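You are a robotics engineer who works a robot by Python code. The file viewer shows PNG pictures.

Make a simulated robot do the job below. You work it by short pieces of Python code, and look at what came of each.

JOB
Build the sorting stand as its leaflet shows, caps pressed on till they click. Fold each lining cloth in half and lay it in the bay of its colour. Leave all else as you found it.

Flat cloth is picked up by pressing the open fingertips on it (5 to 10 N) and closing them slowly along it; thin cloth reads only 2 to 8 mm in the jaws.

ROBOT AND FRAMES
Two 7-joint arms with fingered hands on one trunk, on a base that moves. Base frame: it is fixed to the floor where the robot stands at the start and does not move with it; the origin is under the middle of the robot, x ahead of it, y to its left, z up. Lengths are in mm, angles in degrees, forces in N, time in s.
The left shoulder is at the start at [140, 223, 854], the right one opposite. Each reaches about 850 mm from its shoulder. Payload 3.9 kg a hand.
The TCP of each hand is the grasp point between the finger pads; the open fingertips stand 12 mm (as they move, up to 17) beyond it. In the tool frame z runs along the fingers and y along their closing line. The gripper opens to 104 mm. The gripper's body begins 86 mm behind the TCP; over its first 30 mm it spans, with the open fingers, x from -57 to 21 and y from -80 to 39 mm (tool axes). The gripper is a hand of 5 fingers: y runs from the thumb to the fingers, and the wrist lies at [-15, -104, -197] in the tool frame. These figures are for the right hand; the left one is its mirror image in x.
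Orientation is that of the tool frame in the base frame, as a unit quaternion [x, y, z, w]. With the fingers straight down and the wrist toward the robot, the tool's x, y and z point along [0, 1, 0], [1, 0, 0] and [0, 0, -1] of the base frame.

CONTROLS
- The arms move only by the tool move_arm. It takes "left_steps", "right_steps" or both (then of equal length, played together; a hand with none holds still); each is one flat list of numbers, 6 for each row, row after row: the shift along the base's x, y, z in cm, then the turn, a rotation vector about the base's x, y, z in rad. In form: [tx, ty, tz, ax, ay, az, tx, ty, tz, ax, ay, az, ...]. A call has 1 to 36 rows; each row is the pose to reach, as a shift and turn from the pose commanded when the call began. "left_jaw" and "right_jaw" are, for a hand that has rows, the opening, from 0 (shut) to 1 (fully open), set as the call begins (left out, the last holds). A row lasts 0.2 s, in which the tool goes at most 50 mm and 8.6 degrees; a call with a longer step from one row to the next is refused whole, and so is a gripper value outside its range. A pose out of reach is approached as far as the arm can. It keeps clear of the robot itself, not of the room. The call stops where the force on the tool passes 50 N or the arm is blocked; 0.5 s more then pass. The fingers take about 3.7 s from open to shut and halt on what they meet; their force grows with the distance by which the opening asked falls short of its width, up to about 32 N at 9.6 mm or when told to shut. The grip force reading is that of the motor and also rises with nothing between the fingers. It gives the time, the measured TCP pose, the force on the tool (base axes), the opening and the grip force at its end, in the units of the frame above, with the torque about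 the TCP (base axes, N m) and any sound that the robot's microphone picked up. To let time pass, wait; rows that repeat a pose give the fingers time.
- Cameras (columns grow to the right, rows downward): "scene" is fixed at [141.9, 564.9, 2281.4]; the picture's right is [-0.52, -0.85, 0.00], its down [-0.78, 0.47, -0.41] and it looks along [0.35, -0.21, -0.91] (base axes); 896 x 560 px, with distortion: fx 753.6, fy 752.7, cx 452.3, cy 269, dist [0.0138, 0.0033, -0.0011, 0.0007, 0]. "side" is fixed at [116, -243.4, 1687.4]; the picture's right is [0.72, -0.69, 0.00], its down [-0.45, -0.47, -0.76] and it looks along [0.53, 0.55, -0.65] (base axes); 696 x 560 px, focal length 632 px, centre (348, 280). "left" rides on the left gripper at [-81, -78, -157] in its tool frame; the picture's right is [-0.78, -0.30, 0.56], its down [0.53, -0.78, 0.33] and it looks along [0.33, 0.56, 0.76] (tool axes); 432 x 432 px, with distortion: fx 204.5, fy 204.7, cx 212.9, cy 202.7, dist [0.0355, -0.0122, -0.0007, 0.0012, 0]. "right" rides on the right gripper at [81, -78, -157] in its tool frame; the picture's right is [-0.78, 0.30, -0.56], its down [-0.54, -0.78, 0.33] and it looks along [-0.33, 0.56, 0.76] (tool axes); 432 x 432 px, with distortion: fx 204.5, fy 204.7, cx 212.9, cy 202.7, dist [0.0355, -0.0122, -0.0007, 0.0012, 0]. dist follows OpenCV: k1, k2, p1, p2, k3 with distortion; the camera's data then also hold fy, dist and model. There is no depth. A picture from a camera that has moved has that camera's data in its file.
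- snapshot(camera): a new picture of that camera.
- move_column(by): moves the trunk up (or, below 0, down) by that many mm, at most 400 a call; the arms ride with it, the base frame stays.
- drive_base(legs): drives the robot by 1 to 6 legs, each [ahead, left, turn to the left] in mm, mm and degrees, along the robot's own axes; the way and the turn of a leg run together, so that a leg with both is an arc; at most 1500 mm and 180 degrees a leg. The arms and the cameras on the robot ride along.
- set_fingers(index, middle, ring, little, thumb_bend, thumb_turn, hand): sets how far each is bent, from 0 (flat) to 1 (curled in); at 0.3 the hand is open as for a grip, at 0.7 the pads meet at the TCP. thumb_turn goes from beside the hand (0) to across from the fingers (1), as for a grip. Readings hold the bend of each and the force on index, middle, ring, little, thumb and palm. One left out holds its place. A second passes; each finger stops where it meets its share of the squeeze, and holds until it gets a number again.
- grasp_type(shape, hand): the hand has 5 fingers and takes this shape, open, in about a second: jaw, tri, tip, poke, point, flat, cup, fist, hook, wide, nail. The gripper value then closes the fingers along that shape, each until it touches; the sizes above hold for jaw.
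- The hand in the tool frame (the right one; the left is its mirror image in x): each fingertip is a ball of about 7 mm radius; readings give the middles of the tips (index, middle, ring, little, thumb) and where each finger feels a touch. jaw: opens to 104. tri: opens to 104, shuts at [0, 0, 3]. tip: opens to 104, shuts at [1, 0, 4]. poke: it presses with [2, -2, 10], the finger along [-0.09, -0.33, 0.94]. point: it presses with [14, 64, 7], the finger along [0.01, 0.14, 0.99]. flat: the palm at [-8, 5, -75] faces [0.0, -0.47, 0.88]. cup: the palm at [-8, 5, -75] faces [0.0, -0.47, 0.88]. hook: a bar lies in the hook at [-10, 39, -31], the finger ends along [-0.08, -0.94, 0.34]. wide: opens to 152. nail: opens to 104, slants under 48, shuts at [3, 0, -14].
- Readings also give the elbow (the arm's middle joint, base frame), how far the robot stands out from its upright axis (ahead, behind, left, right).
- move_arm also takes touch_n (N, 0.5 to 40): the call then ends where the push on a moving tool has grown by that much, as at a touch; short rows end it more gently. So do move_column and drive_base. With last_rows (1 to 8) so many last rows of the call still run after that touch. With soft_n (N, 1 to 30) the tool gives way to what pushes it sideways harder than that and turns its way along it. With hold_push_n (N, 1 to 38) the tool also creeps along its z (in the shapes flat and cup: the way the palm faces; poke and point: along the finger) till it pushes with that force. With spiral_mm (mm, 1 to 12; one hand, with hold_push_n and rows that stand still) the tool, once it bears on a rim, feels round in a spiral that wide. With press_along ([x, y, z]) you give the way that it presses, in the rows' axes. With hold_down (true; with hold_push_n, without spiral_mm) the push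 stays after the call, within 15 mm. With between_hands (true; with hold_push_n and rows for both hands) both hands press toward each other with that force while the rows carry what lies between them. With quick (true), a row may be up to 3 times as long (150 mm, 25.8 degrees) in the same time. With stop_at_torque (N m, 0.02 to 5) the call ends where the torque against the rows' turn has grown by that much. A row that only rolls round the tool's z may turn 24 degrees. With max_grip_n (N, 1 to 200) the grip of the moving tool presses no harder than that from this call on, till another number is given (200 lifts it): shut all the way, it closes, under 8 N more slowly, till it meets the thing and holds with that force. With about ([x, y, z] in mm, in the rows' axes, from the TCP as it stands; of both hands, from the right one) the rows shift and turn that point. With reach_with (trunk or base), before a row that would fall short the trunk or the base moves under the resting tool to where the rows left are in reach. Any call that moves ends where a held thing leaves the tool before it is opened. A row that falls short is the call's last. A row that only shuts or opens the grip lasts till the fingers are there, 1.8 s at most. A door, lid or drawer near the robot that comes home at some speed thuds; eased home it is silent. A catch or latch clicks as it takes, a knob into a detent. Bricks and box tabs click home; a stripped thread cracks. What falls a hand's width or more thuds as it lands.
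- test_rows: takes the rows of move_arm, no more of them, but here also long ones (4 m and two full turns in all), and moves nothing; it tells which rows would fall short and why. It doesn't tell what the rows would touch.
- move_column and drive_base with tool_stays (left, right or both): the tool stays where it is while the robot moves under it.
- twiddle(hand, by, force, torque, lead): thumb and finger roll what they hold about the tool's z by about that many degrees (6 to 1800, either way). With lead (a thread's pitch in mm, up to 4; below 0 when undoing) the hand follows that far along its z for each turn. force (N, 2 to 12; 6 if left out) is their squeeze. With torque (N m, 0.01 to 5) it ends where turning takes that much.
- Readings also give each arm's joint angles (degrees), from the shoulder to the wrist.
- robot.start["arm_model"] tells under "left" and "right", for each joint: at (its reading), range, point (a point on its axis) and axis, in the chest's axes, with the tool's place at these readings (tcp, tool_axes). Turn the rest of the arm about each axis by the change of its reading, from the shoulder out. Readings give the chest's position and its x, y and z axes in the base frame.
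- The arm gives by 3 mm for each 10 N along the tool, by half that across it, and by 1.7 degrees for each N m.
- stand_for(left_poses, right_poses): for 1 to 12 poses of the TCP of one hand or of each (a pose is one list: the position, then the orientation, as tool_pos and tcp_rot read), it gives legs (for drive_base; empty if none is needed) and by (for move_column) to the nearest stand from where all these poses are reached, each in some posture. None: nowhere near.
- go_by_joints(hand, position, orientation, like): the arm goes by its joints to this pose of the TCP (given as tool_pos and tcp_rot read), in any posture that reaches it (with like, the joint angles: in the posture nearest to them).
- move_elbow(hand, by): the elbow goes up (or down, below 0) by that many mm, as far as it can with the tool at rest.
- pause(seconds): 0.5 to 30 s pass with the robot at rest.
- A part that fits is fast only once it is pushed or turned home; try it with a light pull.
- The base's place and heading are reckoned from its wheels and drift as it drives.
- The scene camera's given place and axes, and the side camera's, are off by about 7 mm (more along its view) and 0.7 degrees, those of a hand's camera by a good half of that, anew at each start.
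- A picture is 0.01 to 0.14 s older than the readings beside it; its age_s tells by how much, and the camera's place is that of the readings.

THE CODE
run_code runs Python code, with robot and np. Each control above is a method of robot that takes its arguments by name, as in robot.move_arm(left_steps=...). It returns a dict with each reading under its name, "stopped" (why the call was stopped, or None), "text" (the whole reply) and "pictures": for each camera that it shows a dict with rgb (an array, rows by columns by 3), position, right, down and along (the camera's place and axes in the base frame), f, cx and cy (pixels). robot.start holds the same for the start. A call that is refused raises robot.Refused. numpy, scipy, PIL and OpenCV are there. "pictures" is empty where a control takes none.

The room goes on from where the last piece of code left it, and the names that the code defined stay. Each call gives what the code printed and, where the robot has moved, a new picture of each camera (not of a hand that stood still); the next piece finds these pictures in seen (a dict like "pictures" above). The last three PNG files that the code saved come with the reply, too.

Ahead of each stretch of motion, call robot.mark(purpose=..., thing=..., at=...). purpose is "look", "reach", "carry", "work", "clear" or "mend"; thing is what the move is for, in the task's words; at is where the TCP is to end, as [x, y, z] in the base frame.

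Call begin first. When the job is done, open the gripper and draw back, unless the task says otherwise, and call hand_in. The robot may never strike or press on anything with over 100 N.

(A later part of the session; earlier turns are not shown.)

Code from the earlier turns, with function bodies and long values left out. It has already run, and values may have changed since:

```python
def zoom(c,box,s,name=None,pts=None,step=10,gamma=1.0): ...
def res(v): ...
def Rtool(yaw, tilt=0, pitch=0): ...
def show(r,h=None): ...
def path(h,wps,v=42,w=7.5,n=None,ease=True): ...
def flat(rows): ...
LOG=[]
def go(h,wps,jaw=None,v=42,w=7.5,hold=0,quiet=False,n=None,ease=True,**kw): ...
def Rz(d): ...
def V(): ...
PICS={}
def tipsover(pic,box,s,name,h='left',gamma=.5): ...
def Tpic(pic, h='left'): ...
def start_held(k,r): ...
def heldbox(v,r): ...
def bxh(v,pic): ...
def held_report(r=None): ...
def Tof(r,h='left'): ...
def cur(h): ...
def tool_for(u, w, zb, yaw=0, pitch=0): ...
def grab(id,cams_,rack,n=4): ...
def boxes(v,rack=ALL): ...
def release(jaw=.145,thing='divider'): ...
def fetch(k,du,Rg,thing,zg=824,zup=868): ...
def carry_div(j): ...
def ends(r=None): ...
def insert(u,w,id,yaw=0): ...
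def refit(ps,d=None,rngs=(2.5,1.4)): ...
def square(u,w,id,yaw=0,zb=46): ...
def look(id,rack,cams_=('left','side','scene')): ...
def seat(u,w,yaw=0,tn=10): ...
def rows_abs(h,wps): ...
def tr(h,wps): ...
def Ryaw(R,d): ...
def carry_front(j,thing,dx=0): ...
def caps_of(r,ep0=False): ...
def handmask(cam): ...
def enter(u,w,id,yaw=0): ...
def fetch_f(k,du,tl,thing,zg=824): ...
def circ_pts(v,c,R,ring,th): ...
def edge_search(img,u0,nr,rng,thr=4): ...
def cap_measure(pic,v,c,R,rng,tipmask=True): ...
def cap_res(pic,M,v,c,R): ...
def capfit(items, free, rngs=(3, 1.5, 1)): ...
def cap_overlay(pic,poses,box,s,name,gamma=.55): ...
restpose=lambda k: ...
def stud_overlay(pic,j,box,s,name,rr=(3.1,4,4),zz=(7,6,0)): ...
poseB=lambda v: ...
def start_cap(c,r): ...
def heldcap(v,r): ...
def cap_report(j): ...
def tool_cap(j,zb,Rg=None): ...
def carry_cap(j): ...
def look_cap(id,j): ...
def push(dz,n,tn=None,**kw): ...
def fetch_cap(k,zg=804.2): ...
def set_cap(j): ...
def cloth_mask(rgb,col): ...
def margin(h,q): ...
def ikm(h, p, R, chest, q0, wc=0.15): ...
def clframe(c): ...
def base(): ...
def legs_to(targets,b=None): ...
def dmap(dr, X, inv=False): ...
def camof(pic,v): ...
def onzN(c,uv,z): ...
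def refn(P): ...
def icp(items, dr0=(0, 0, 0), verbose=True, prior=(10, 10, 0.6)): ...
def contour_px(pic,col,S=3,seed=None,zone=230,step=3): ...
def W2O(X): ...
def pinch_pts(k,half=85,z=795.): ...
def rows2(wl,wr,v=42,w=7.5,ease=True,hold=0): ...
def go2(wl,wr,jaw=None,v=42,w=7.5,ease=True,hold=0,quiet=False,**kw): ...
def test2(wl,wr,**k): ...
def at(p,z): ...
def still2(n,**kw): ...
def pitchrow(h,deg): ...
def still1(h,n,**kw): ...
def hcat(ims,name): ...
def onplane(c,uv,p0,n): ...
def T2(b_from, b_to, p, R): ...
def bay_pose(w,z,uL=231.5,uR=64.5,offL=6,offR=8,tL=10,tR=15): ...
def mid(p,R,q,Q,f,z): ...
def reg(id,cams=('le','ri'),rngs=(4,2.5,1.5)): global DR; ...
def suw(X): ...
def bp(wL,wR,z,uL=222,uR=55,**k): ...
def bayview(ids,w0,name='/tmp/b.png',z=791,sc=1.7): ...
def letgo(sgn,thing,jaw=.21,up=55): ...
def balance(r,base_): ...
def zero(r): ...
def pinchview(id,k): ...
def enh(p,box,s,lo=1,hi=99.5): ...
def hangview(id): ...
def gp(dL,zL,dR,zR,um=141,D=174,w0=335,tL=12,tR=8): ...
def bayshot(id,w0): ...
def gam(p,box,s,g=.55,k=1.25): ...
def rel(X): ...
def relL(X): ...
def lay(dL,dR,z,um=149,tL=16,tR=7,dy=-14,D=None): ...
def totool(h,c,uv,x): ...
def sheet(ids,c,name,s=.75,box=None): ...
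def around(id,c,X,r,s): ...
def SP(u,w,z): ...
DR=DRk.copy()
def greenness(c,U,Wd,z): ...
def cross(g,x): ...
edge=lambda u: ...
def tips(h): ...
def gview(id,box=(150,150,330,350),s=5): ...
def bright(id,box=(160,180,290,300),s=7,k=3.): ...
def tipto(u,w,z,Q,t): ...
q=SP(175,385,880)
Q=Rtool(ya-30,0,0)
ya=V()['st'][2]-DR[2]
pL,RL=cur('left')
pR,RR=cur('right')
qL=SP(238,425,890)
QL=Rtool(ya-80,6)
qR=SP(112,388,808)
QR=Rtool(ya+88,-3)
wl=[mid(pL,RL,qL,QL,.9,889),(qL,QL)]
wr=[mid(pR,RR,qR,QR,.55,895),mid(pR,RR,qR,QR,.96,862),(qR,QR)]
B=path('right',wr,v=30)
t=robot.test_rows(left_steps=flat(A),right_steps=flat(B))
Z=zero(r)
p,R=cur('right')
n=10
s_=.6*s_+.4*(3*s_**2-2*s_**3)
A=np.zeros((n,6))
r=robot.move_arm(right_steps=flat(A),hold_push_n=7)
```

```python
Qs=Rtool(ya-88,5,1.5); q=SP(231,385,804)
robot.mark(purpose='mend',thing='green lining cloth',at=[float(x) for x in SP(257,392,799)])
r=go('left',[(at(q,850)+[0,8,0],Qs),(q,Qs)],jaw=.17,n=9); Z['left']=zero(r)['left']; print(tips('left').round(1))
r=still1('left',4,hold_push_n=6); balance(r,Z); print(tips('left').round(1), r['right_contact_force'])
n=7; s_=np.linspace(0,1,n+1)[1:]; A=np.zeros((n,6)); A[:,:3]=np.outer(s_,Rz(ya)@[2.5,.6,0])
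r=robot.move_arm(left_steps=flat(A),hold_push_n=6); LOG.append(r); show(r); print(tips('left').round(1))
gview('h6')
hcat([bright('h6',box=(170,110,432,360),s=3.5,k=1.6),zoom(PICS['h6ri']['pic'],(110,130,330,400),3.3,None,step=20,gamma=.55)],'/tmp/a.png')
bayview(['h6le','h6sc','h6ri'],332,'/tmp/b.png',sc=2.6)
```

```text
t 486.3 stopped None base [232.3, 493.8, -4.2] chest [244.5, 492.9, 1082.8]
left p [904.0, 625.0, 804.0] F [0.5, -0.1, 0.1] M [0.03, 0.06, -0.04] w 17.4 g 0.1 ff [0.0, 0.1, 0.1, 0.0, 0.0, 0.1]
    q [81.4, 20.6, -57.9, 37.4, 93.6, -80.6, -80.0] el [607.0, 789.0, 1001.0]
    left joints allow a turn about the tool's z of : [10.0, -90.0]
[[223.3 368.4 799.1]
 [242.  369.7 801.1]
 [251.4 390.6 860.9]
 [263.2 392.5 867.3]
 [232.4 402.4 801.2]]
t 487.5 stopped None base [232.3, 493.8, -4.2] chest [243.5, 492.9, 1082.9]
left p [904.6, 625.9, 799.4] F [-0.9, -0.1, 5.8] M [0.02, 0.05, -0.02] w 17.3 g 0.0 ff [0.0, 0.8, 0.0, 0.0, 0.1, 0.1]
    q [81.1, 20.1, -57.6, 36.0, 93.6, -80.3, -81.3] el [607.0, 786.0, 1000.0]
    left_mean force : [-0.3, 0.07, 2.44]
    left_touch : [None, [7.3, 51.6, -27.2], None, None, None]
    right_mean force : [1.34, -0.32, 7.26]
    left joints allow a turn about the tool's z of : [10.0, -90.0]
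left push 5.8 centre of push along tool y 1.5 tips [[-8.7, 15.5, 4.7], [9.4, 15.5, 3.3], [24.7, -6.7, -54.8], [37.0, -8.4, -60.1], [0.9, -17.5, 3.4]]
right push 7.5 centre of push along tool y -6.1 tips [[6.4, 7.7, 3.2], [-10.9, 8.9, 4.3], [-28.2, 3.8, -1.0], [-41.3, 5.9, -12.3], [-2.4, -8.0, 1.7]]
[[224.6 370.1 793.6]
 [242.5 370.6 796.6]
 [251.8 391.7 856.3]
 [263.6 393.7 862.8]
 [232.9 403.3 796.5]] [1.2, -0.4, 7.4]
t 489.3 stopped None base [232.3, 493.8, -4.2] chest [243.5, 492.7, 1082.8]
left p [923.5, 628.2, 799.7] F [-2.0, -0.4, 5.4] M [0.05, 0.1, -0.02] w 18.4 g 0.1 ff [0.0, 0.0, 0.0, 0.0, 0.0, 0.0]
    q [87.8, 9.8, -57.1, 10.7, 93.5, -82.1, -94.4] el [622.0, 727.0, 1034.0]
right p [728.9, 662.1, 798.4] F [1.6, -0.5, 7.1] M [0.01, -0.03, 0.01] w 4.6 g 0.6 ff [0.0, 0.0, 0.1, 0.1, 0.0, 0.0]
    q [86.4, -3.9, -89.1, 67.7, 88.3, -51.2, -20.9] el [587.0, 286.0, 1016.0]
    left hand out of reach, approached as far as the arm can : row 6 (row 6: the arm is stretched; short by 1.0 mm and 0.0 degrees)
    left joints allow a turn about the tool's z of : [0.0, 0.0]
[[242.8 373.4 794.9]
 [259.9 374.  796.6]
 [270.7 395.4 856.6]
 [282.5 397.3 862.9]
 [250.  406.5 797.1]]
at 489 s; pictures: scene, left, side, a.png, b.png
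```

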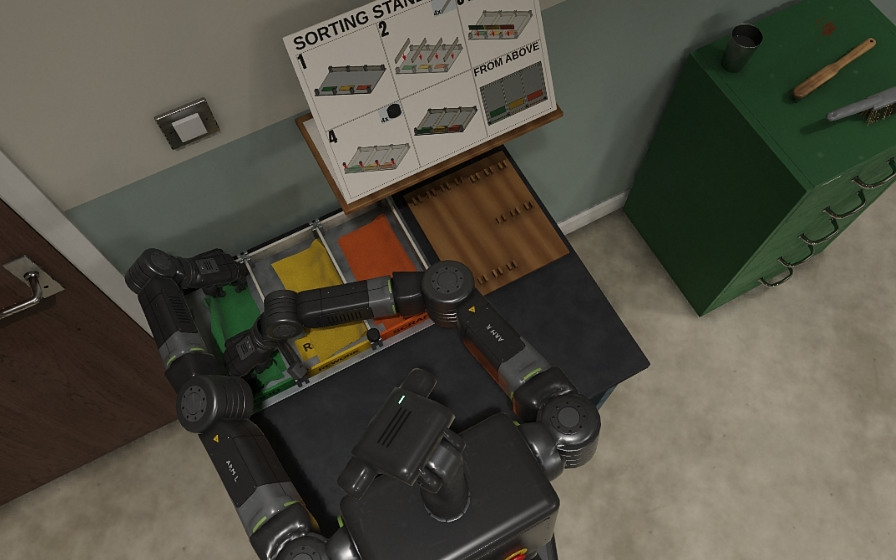

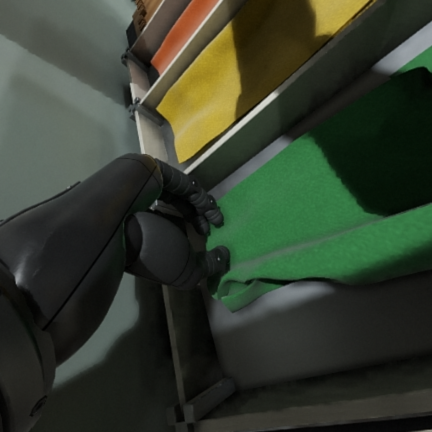

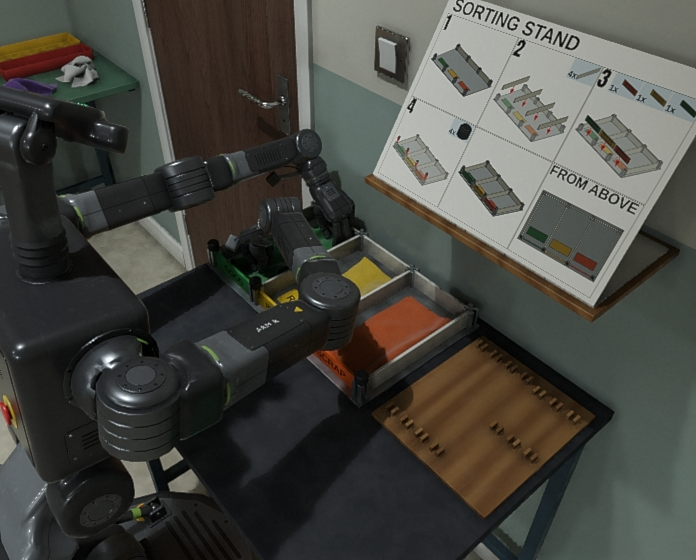

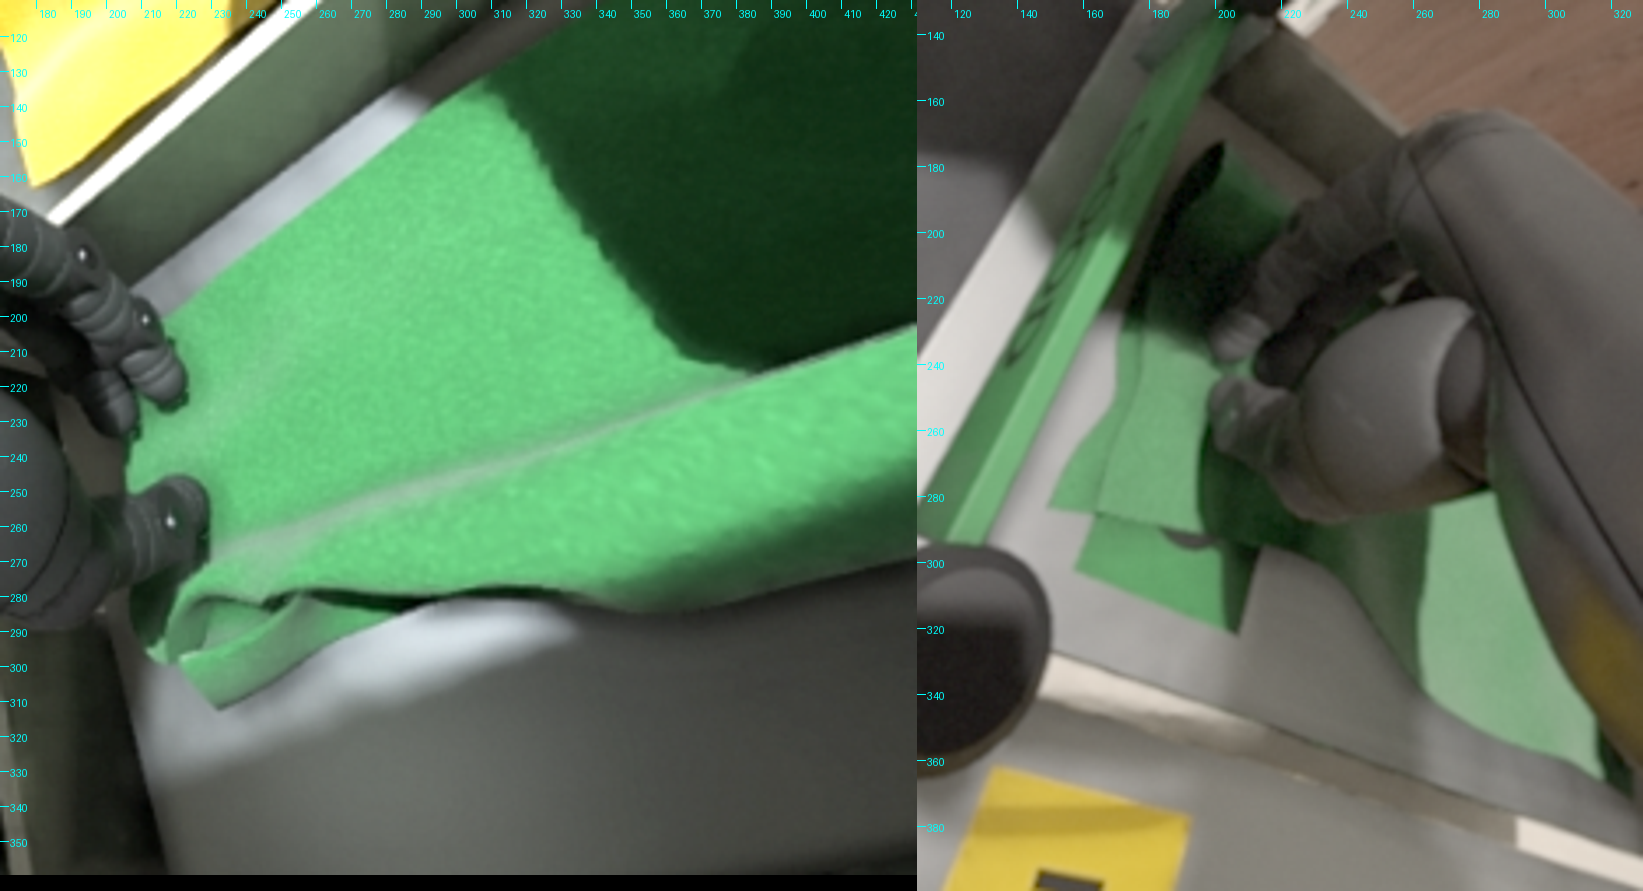

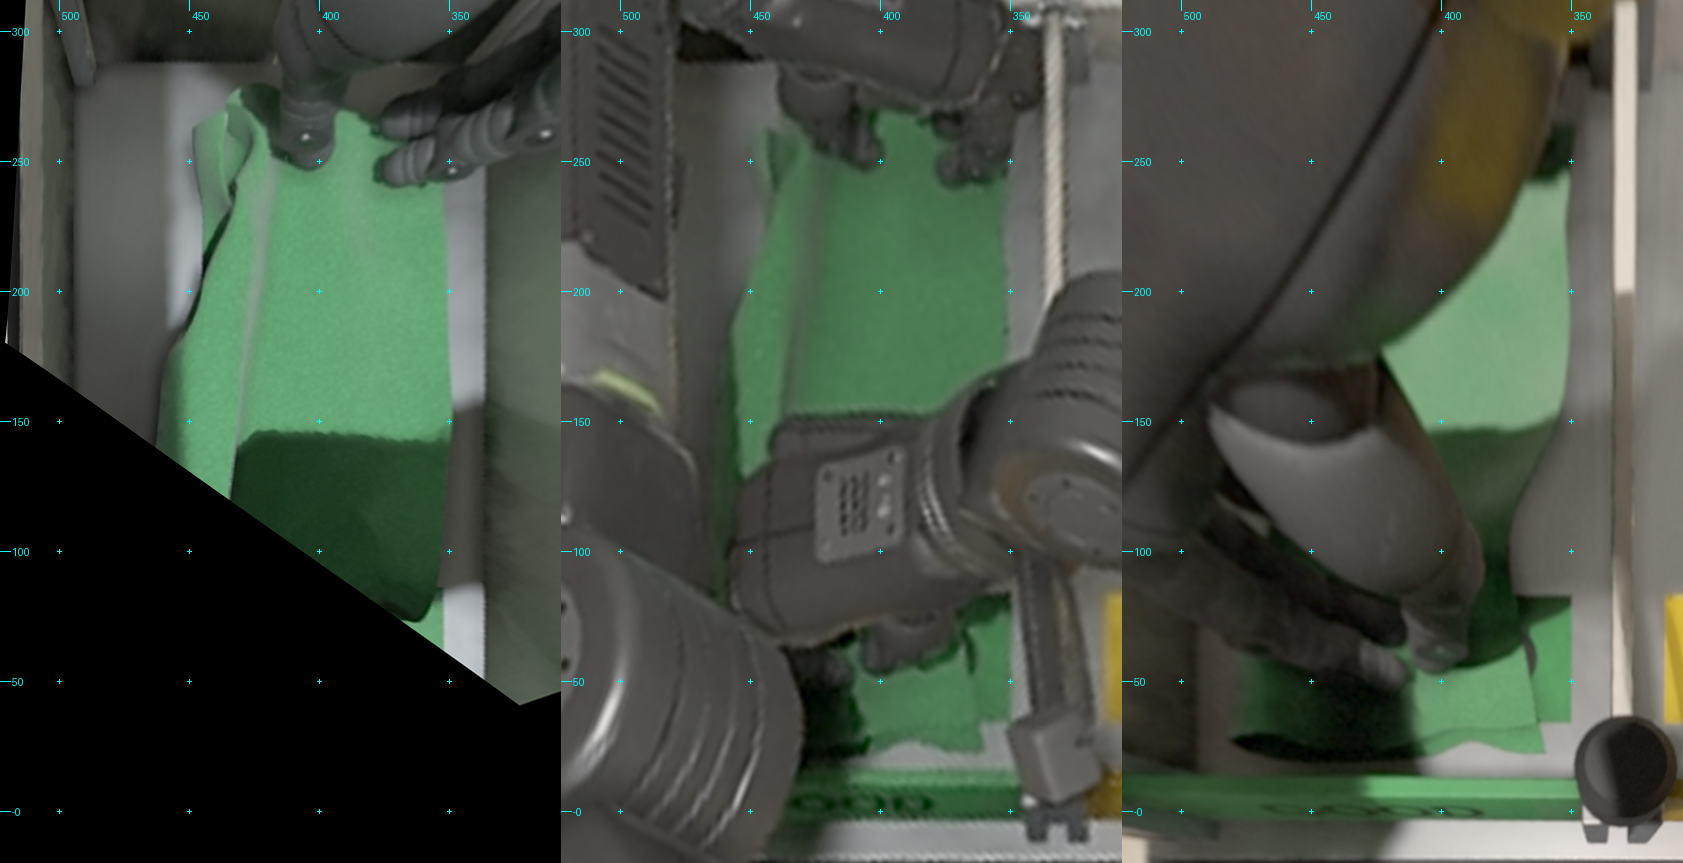

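```python
pL,RL=cur('left'); pR,RR=cur('right'); ya=V()['st'][2]-DR[2]
qL=SP(222,365,836); QL=Rtool(ya,1,0); qR=SP(-60,200,895); QR=Rtool(ya+65,0)
wl=[(pL+[-2,0,14],RL),(pL+[-14,0,48],RL),mid(pL,RL,qL,QL,.75,858),(qL,QL)]
wr=[(pR+[0,0,14],RR),(pR+[0,-4,62],RR),mid(pR,RR,qR,QR,.35,888),(qR,QR)]
A=path('left',wl,v=16); B=path('right',wr,v=34); print(len(A),len(B)); B=np.vstack([B]+[B[-1:]]*(len(A)-len(B)))
t=robot.test_rows(left_steps=flat(A),right_steps=flat(B)); print(t['text'][:400])
```

```text
21 11
every row is in reach
left fingertips at the last pose, as now bent (base frame): [[909.0, 596.0, 829.0], [910.0, 613.0, 830.0], [888.0, 631.0, 889.0], [888.0, 642.0, 895.0], [877.0, 606.0, 831.0]]
right fingertips at the last pose, as now bent (base frame): [[598.0, 471.0, 887.0], [613.0, 464.0, 886.0], [625.0, 451.0, 890.0], [639.0, 446.0, 902.0], [597.0, 453.0, 888.0]]
at 489 s; pictures: scene, side
```

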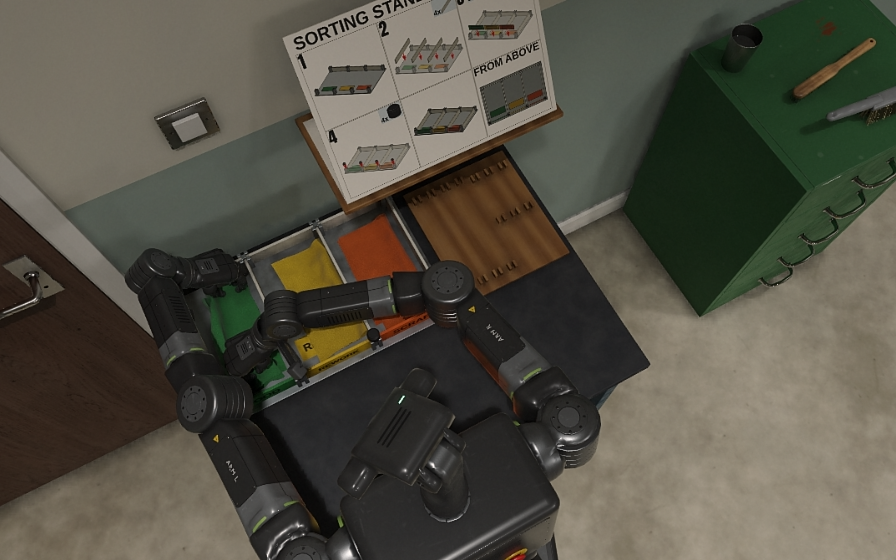

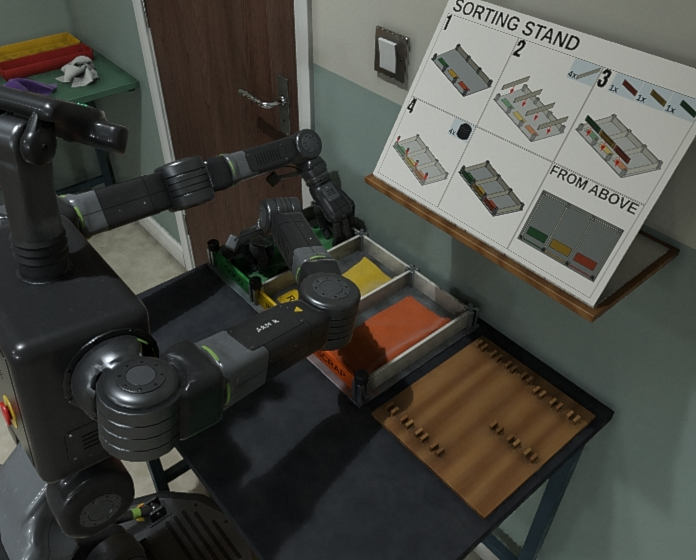

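```python
wr=[(pR+[0,0,14],RR),(SP(55,385,850),RR),(SP(25,305,888),mid(pR,RR,qR,QR,.4,0)[1]),(qR,QR)]
B=path('right',wr,v=32); B=np.vstack([B]+[B[-1:]]*(len(A)-len(B)))
t=robot.test_rows(left_steps=flat(A),right_steps=flat(B)); assert 'every row' in t['text']
robot.mark(purpose='mend',thing='green lining cloth',at=[float(x) for x in at(qL,798)])
r=robot.move_arm(left_steps=flat(A),right_steps=flat(B),left_jaw=.52,right_jaw=.25); LOG.append(r); show(r)
gview('h7'); reg('h7'); print(tips('left').round(1))
hcat([bright('h7',box=(140,160,320,340),s=5,k=2.2),zoom(PICS['h7si']['pic'],(220,185,370,305),6,None,step=10,gamma=.55)],'/tmp/a.png')
bayview(['h7le','h7sc','h7ri'],332,'/tmp/b.png',sc=2.6)
```

```text
t 494.6 stopped None base [232.3, 493.8, -4.2] chest [243.8, 491.9, 1083.5]
left p [893.7, 606.1, 833.4] F [0.6, -0.4, 0.0] M [0.06, 0.08, 0.01] w 55.2 g 0.1 ff [0.0, 0.0, 0.0, 0.0, 0.1, 0.0]
    q [76.7, 30.4, -65.1, 82.3, 42.7, -75.6, 46.7] el [583.0, 841.0, 983.0]
right p [598.8, 461.1, 889.8] F [0.0, 0.2, -0.1] M [0.01, 0.0, 0.02] w 25.8 g 0.0 ff [0.1, 0.1, 0.0, 0.0, 0.1, 0.0]
    q [96.8, 38.1, -87.3, 128.7, 73.4, -58.9, 30.1] el [521.0, 61.0, 1076.0]
    left joints allow a turn about the tool's z of : [90.0, -90.0]
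    right joints allow a turn about the tool's z of : [130.0, -200.0]
h7le 419 med|e| 0.22; h7ri 246 med|e| 0.34; 
dr_h7 [-0.86  2.41  0.27] +- [0.39 0.42 0.06]
n_h7le [-0.13 -0.06  0.    0.01 -0.   -0.02] +- [0.3  0.33 0.24 0.06 0.06 0.05]
n_h7ri [-0.01  0.02 -0.14  0.    0.01  0.01] +- [0.33 0.34 0.35 0.05 0.05 0.06]
[[256.7 356.6 829.3]
 [258.4 372.8 829.6]
 [216.8 388.2 888.7]
 [215.1 400.4 894.3]
 [187.9 364.7 830.5]]
at 495 s; pictures: scene, right, left, side, a.png, b.png
```

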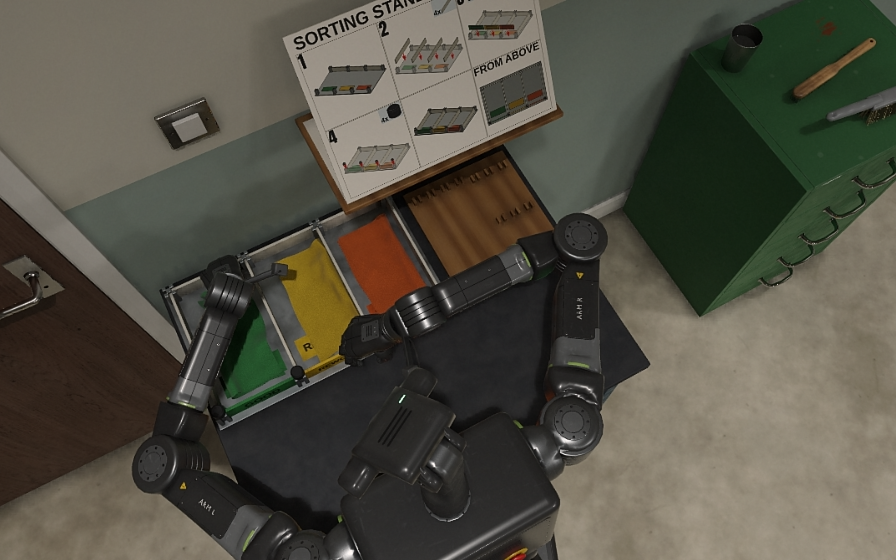

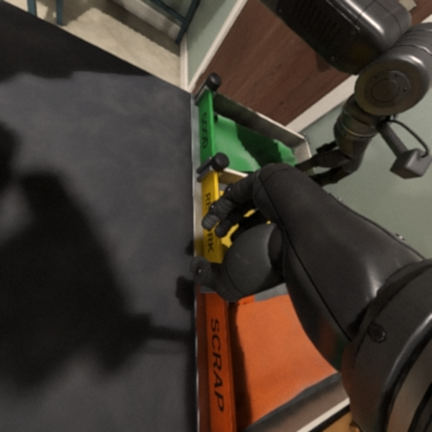

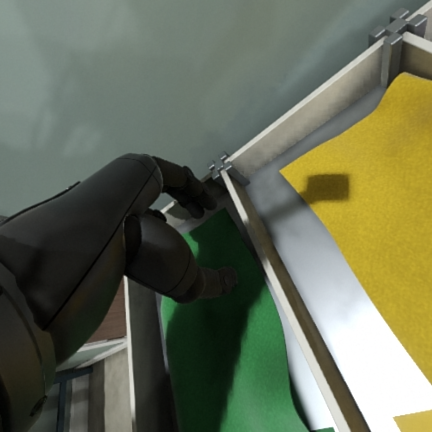

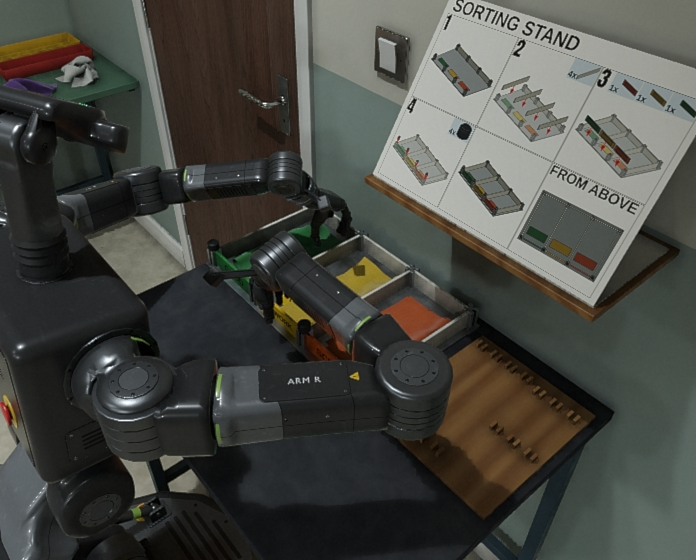

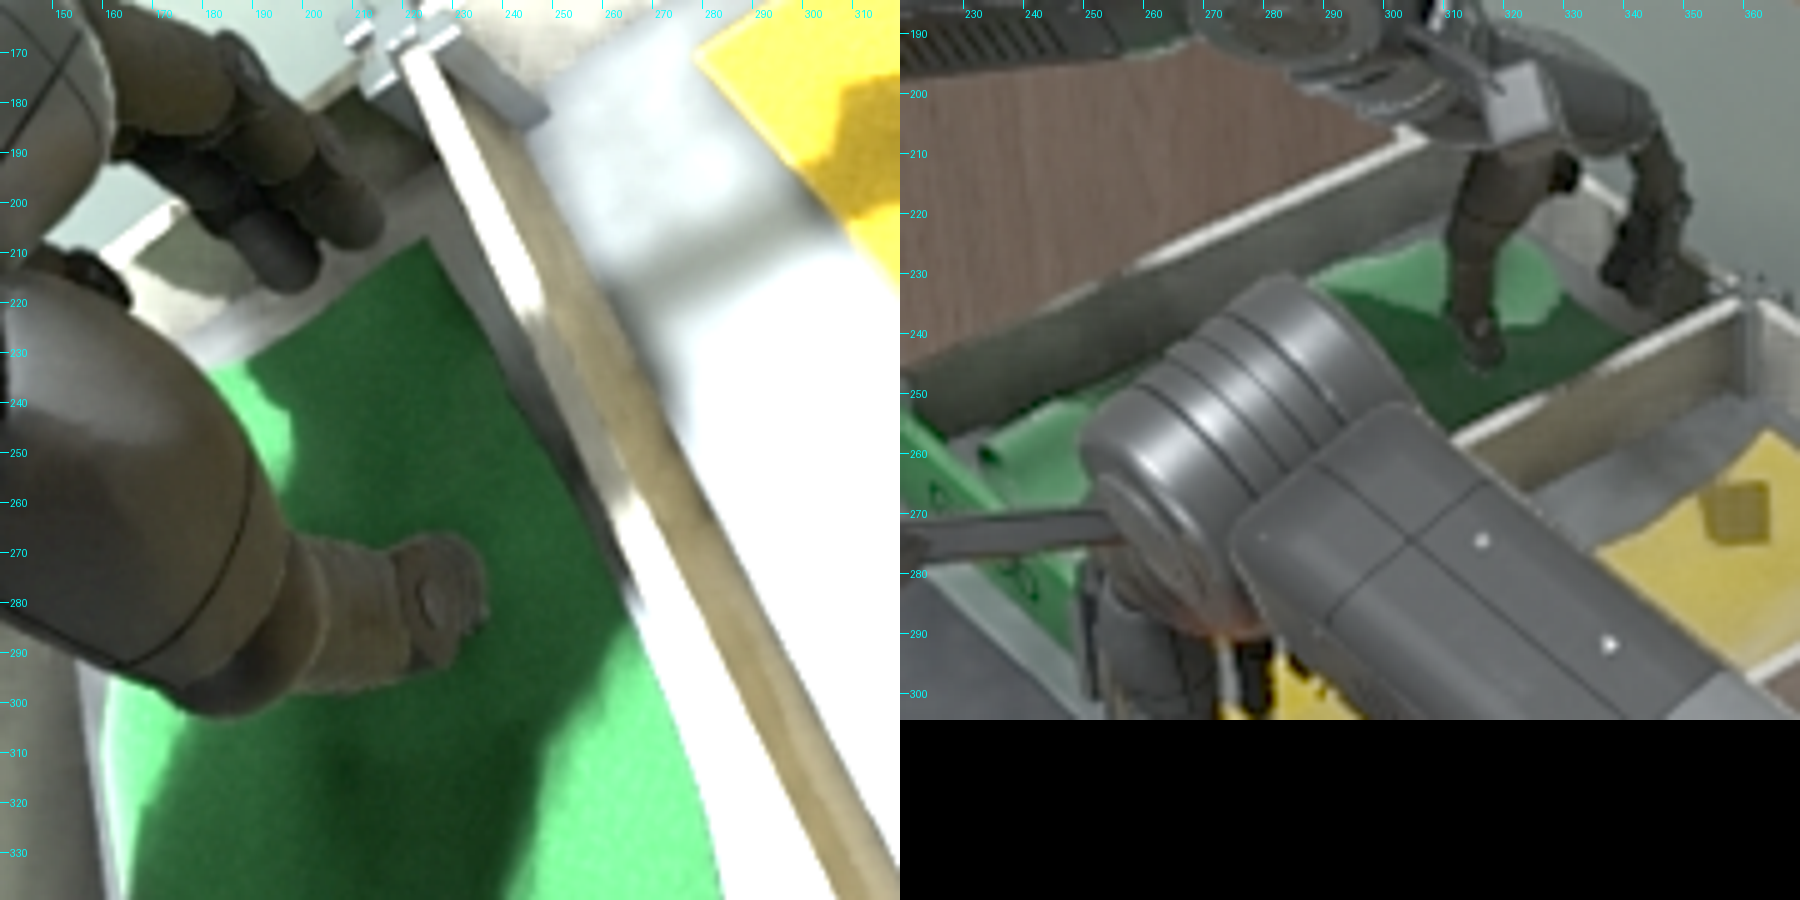

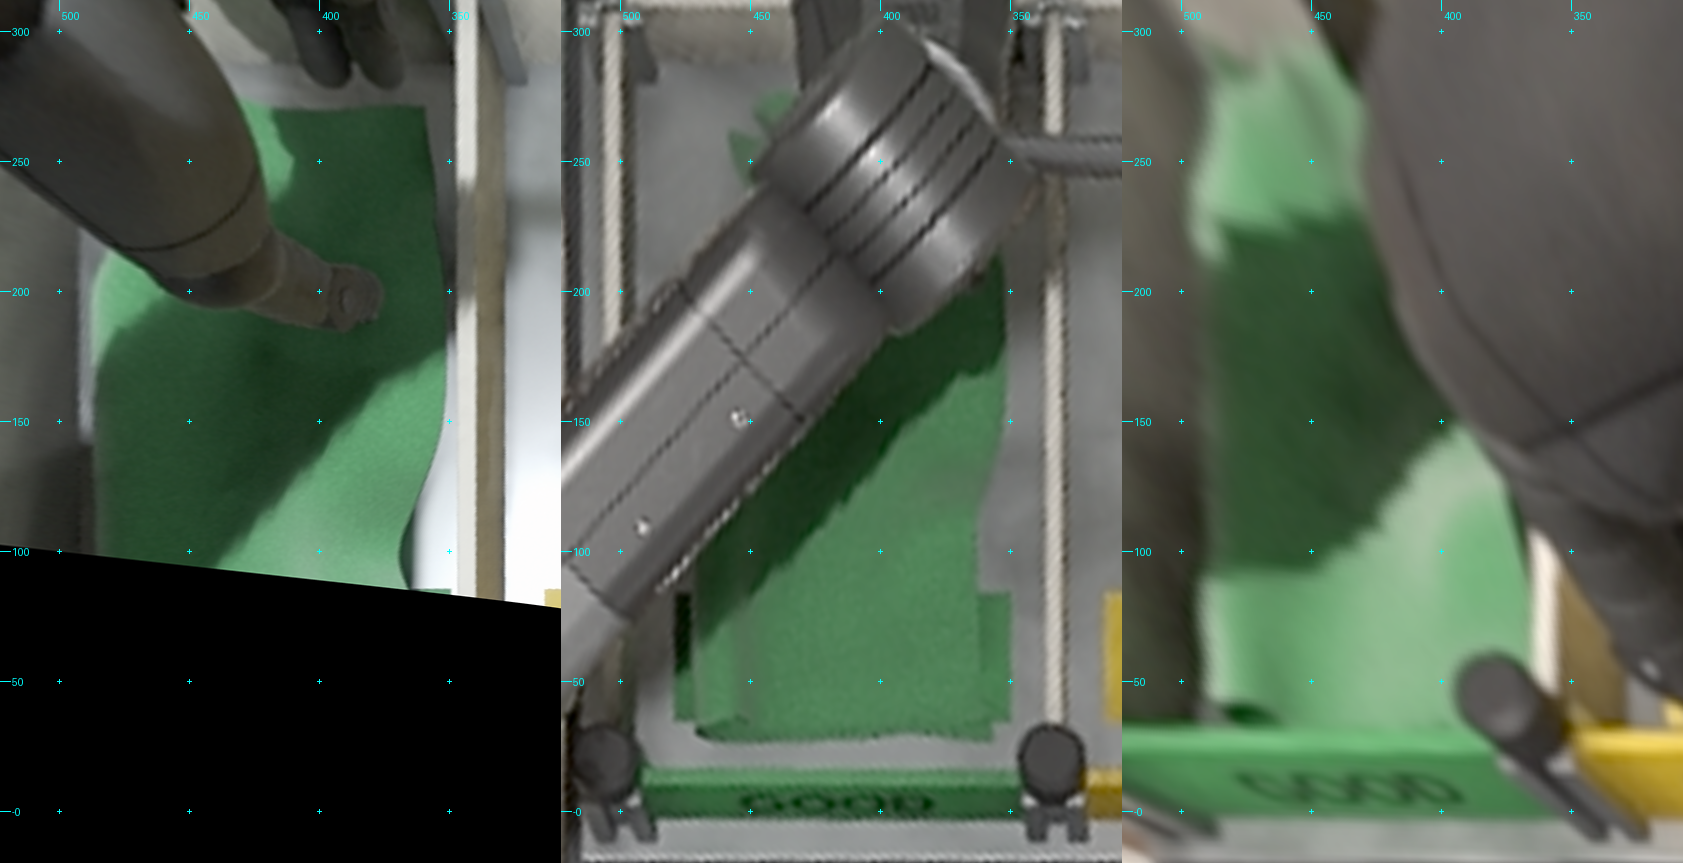

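```python
Qp=Rtool(ya+7,1.5,.3); q=SP(224,370.8,803)
r=go('left',[(q,Qp)],v=10); Z['left']=zero(r)['left']
r=still1('left',4,hold_push_n=8); balance(r,Z); print(tips('left').round(1))
gview('h8'); bright('h8',box=(150,170,290,320),s=6,k=3).save('/tmp/a.png')
```

```text
t 495.7 stopped None base [232.3, 493.8, -4.2] chest [244.1, 491.9, 1083.1]
left p [895.0, 611.8, 803.0] F [0.3, -0.7, 0.1] M [0.1, 0.05, 0.03] w 55.2 g 0.0 ff [0.0, 0.1, 0.1, 0.0, 0.1, 0.0]
    q [74.8, 29.5, -67.2, 80.8, 38.4, -75.7, 54.4] el [581.0, 837.1, 972.0]
    left joints allow a turn about the tool's z of : [100.0, -90.0]
t 496.9 stopped None base [232.3, 493.8, -4.2] chest [242.6, 491.8, 1083.2]
left p [895.5, 611.7, 798.4] F [-0.1, 0.2, 8.4] M [0.11, 0.04, 0.05] w 55.2 g 0.2 ff [0.0, 0.0, 0.1, 0.0, 0.0, 0.0]
    q [74.2, 29.4, -67.3, 80.4, 37.7, -74.8, 54.5] el [580.0, 836.0, 969.0]
    left_mean force : [0.24, -0.32, 3.98]
    right_mean force : [0.09, 0.13, -0.05]
    left joints allow a turn about the tool's z of : [90.0, -90.0]
left push 8.3 centre of push along tool y 1.7 tips [[-8.2, 33.3, 3.8], [8.8, 33.6, 3.8], [24.7, -6.7, -54.8], [37.0, -8.4, -60.1], [-0.3, -36.1, 2.6]]
right push 0.2 centre of push along tool y -255.8 tips [[5.8, 20.5, 3.9], [-11.8, 20.1, 4.5], [-28.1, 19.7, -0.1], [-43.3, 22.0, -11.8], [-1.0, -21.5, 3.2]]
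[[258.9 366.3 794.5]
 [257.1 383.2 794.9]
 [215.1 393.  853.7]
 [211.9 404.9 859.2]
 [189.  365.8 795.7]]
at 497 s; pictures: scene, left, side, a.png
```

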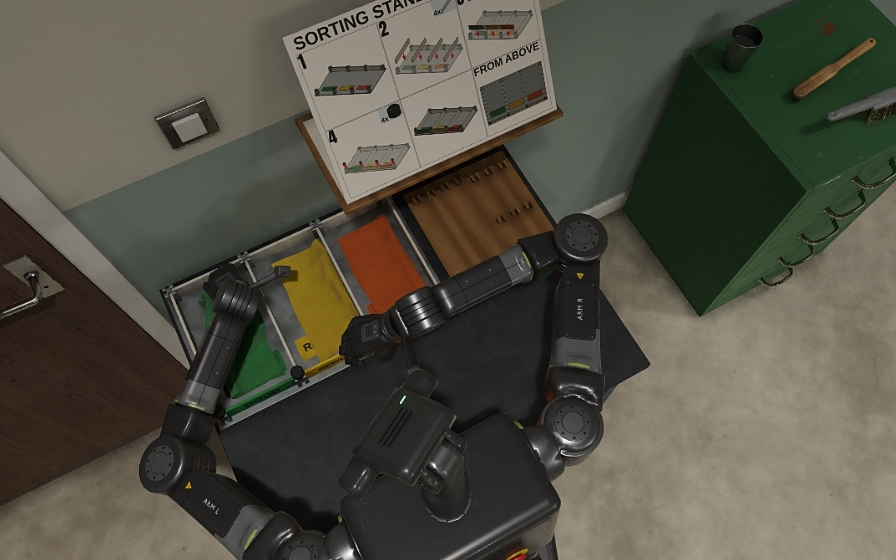

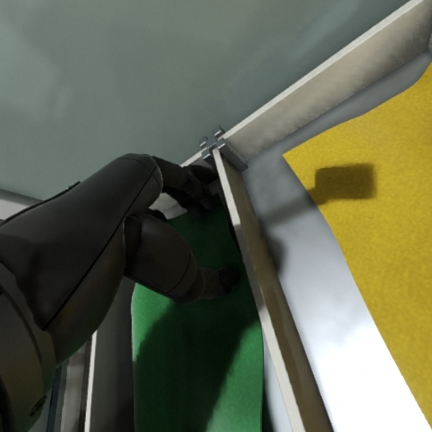

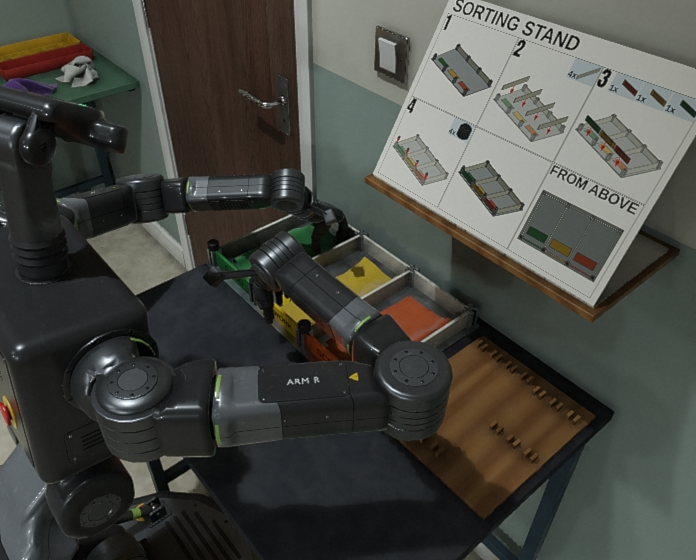

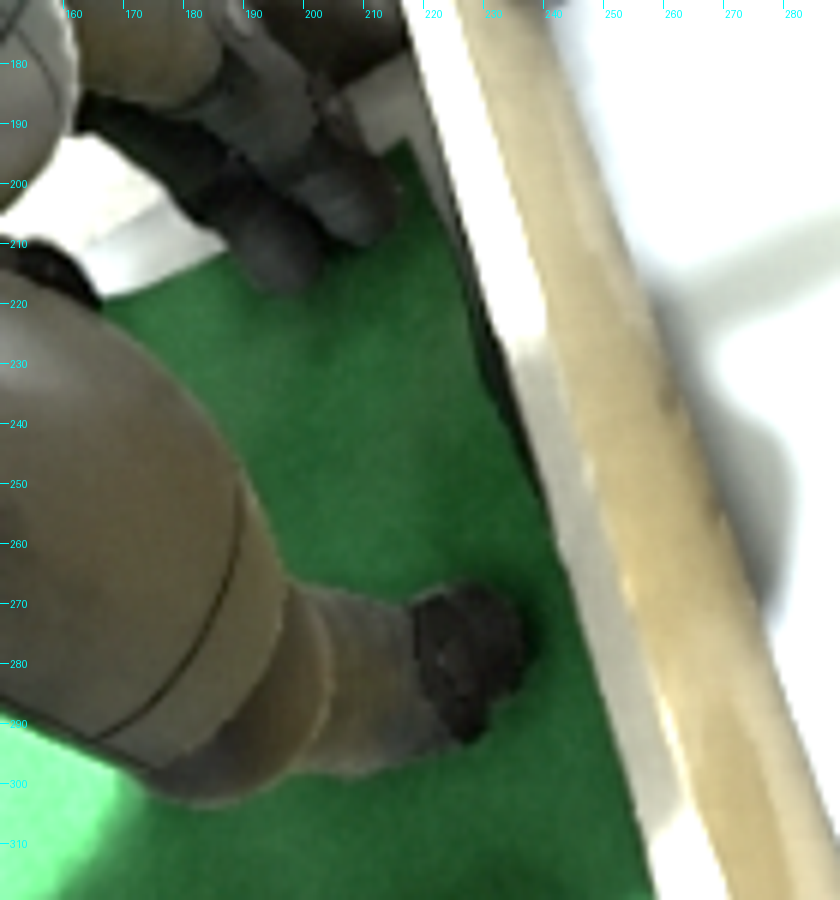

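```python
p,R=cur('left'); ey=R.apply([0,1,0]); ey[2]=0
n=5; A=np.zeros((n,6)); A[:,:3]=np.outer(np.minimum(np.arange(1,n+1)/4,1),-ey*.9)
r=robot.move_arm(left_steps=flat(A),left_jaw=.3,hold_push_n=7); LOG.append(r); show(r,'left'); balance(r,Z); print(tips('left').round(1))
gview('h9'); bright('h9',box=(160,180,280,300),s=7.5,k=3.5).save('/tmp/a.png')
bayview(['h9le','h9sc','h9si'],332,'/tmp/b.png',sc=2.2)
```

```text
t 498.5 stopped None base [232.3, 493.8, -4.2] chest [242.8, 491.8, 1083.2]
left p [886.6, 611.7, 797.5] F [0.8, 0.2, 7.4] M [0.05, 0.0, 0.03] w 19.5 g 2.4 ff [0.0, 0.1, 0.0, 0.0, 0.0, 0.1]
    q [73.5, 30.4, -67.1, 83.0, 37.3, -75.7, 55.7] el [577.0, 842.0, 967.0]
    left joints allow a turn about the tool's z of : [100.0, -90.0]
left push 7.3 centre of push along tool y 5.7 tips [[-7.9, 13.3, 3.0], [8.3, 15.0, 2.8], [24.9, -6.7, -62.8], [36.4, -6.5, -68.7], [-0.4, -13.6, 1.5]]
right push 0.2 centre of push along tool y -310.2 tips [[5.8, 20.5, 3.9], [-11.8, 20.1, 4.5], [-28.1, 19.7, -0.1], [-43.3, 22.0, -11.8], [-1.0, -21.5, 3.2]]
[[230.1 363.5 794.4]
 [229.8 379.8 794.9]
 [206.2 392.5 860.7]
 [205.  403.9 866.8]
 [202.5 367.7 795.9]]
at 498 s; pictures: scene, left, side, a.png, b.png
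```

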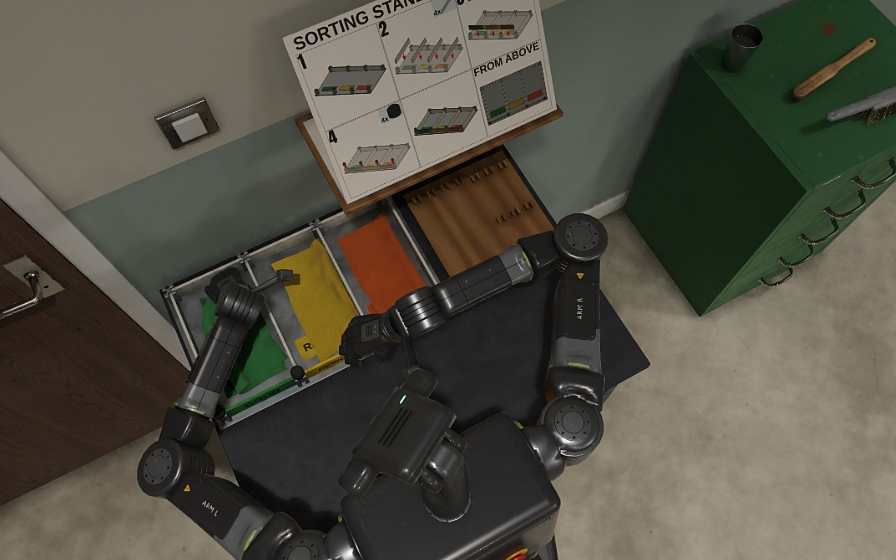

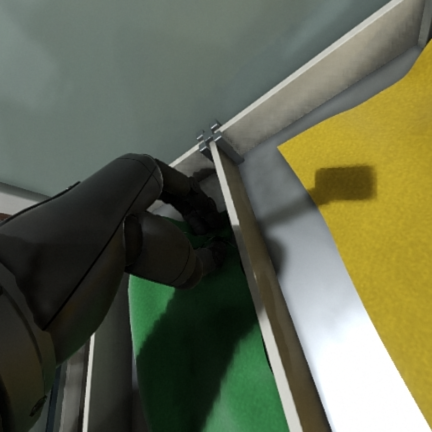

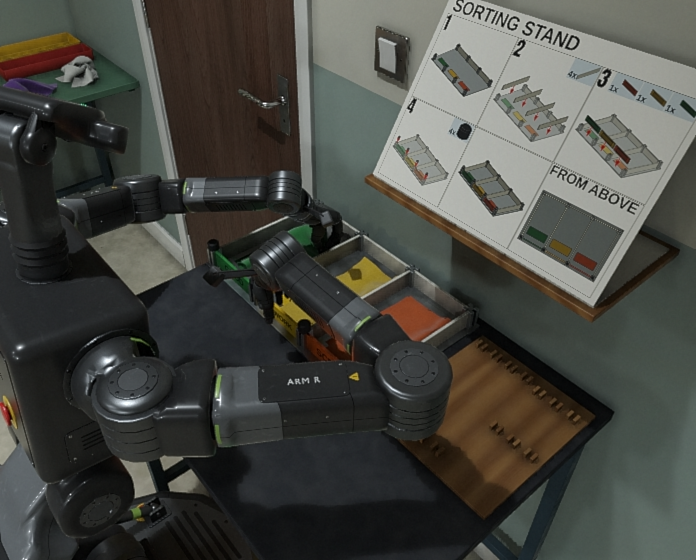

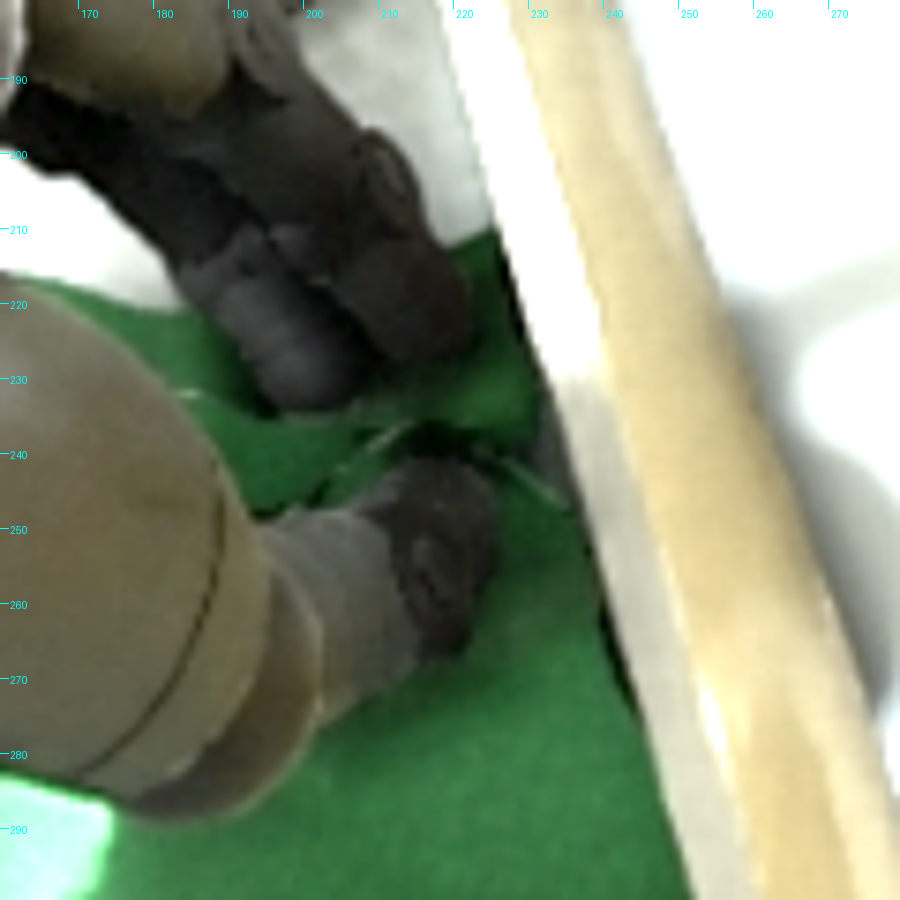

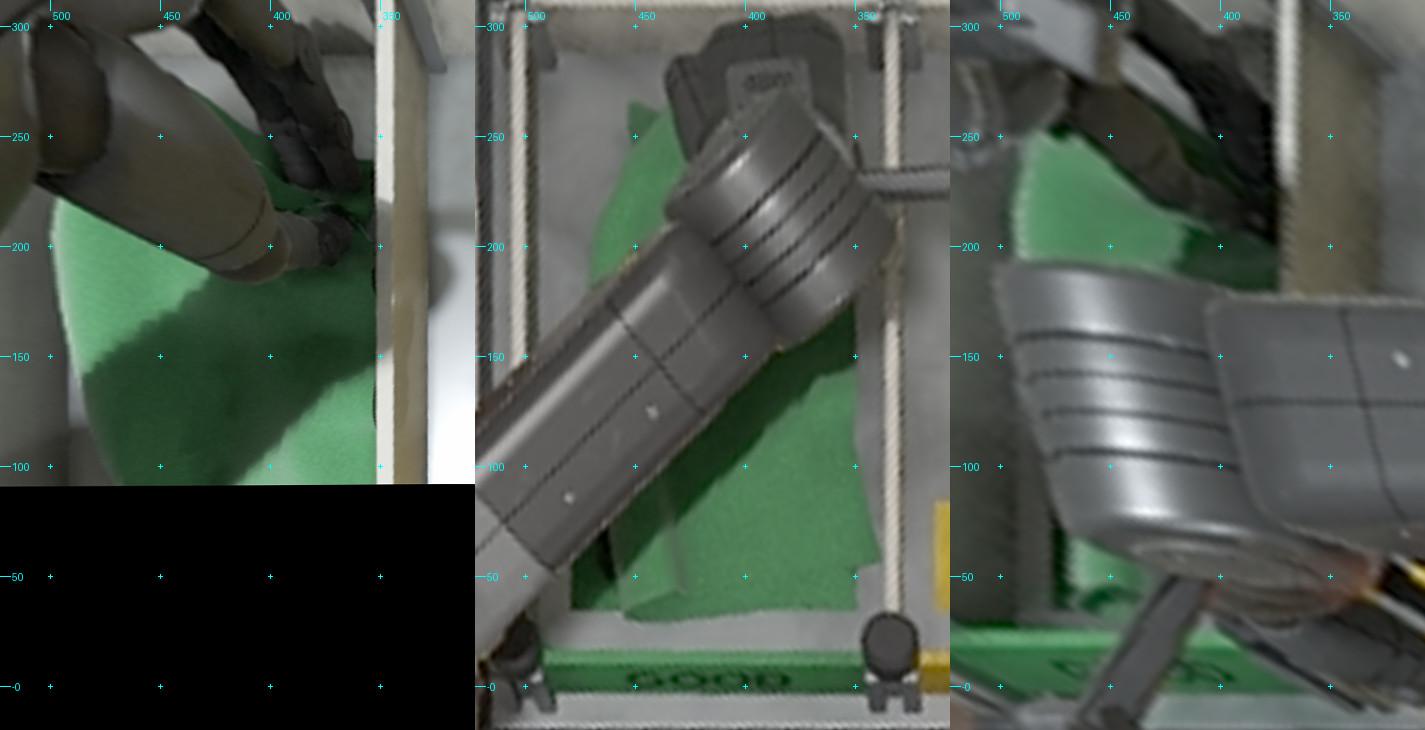

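```python
r=still1('left',6,left_jaw=0,hold_push_n=6.5); print(r['left_fingertips'])
gview('i0'); im0=bright('i0',box=(160,180,280,300),s=7,k=3.5)
im0.save('/tmp/a.png')
```

```text
t 500.0 stopped None base [232.3, 493.8, -4.2] chest [243.1, 491.8, 1083.1]
left p [886.6, 611.9, 797.7] F [1.6, -0.4, 7.1] M [0.05, 0.05, 0.01] w 9.8 g 14.8 ff [0.0, 0.0, 0.0, 0.0, 0.0, 0.0]
    q [73.5, 30.4, -67.1, 83.1, 37.3, -75.8, 55.7] el [577.0, 842.0, 967.0]
    left_mean force : [1.67, -0.14, 6.88]
    right_mean force : [0.1, 0.14, -0.02]
    left joints allow a turn about the tool's z of : [100.0, -90.0]
[[-8.7, 8.6, 2.3], [8.5, 9.6, 3.3], [24.4, -5.6, -64.9], [36.5, -6.7, -71.4], [-0.1, -6.9, 0.6]]
at 500 s; pictures: scene, left, side, a.png
```

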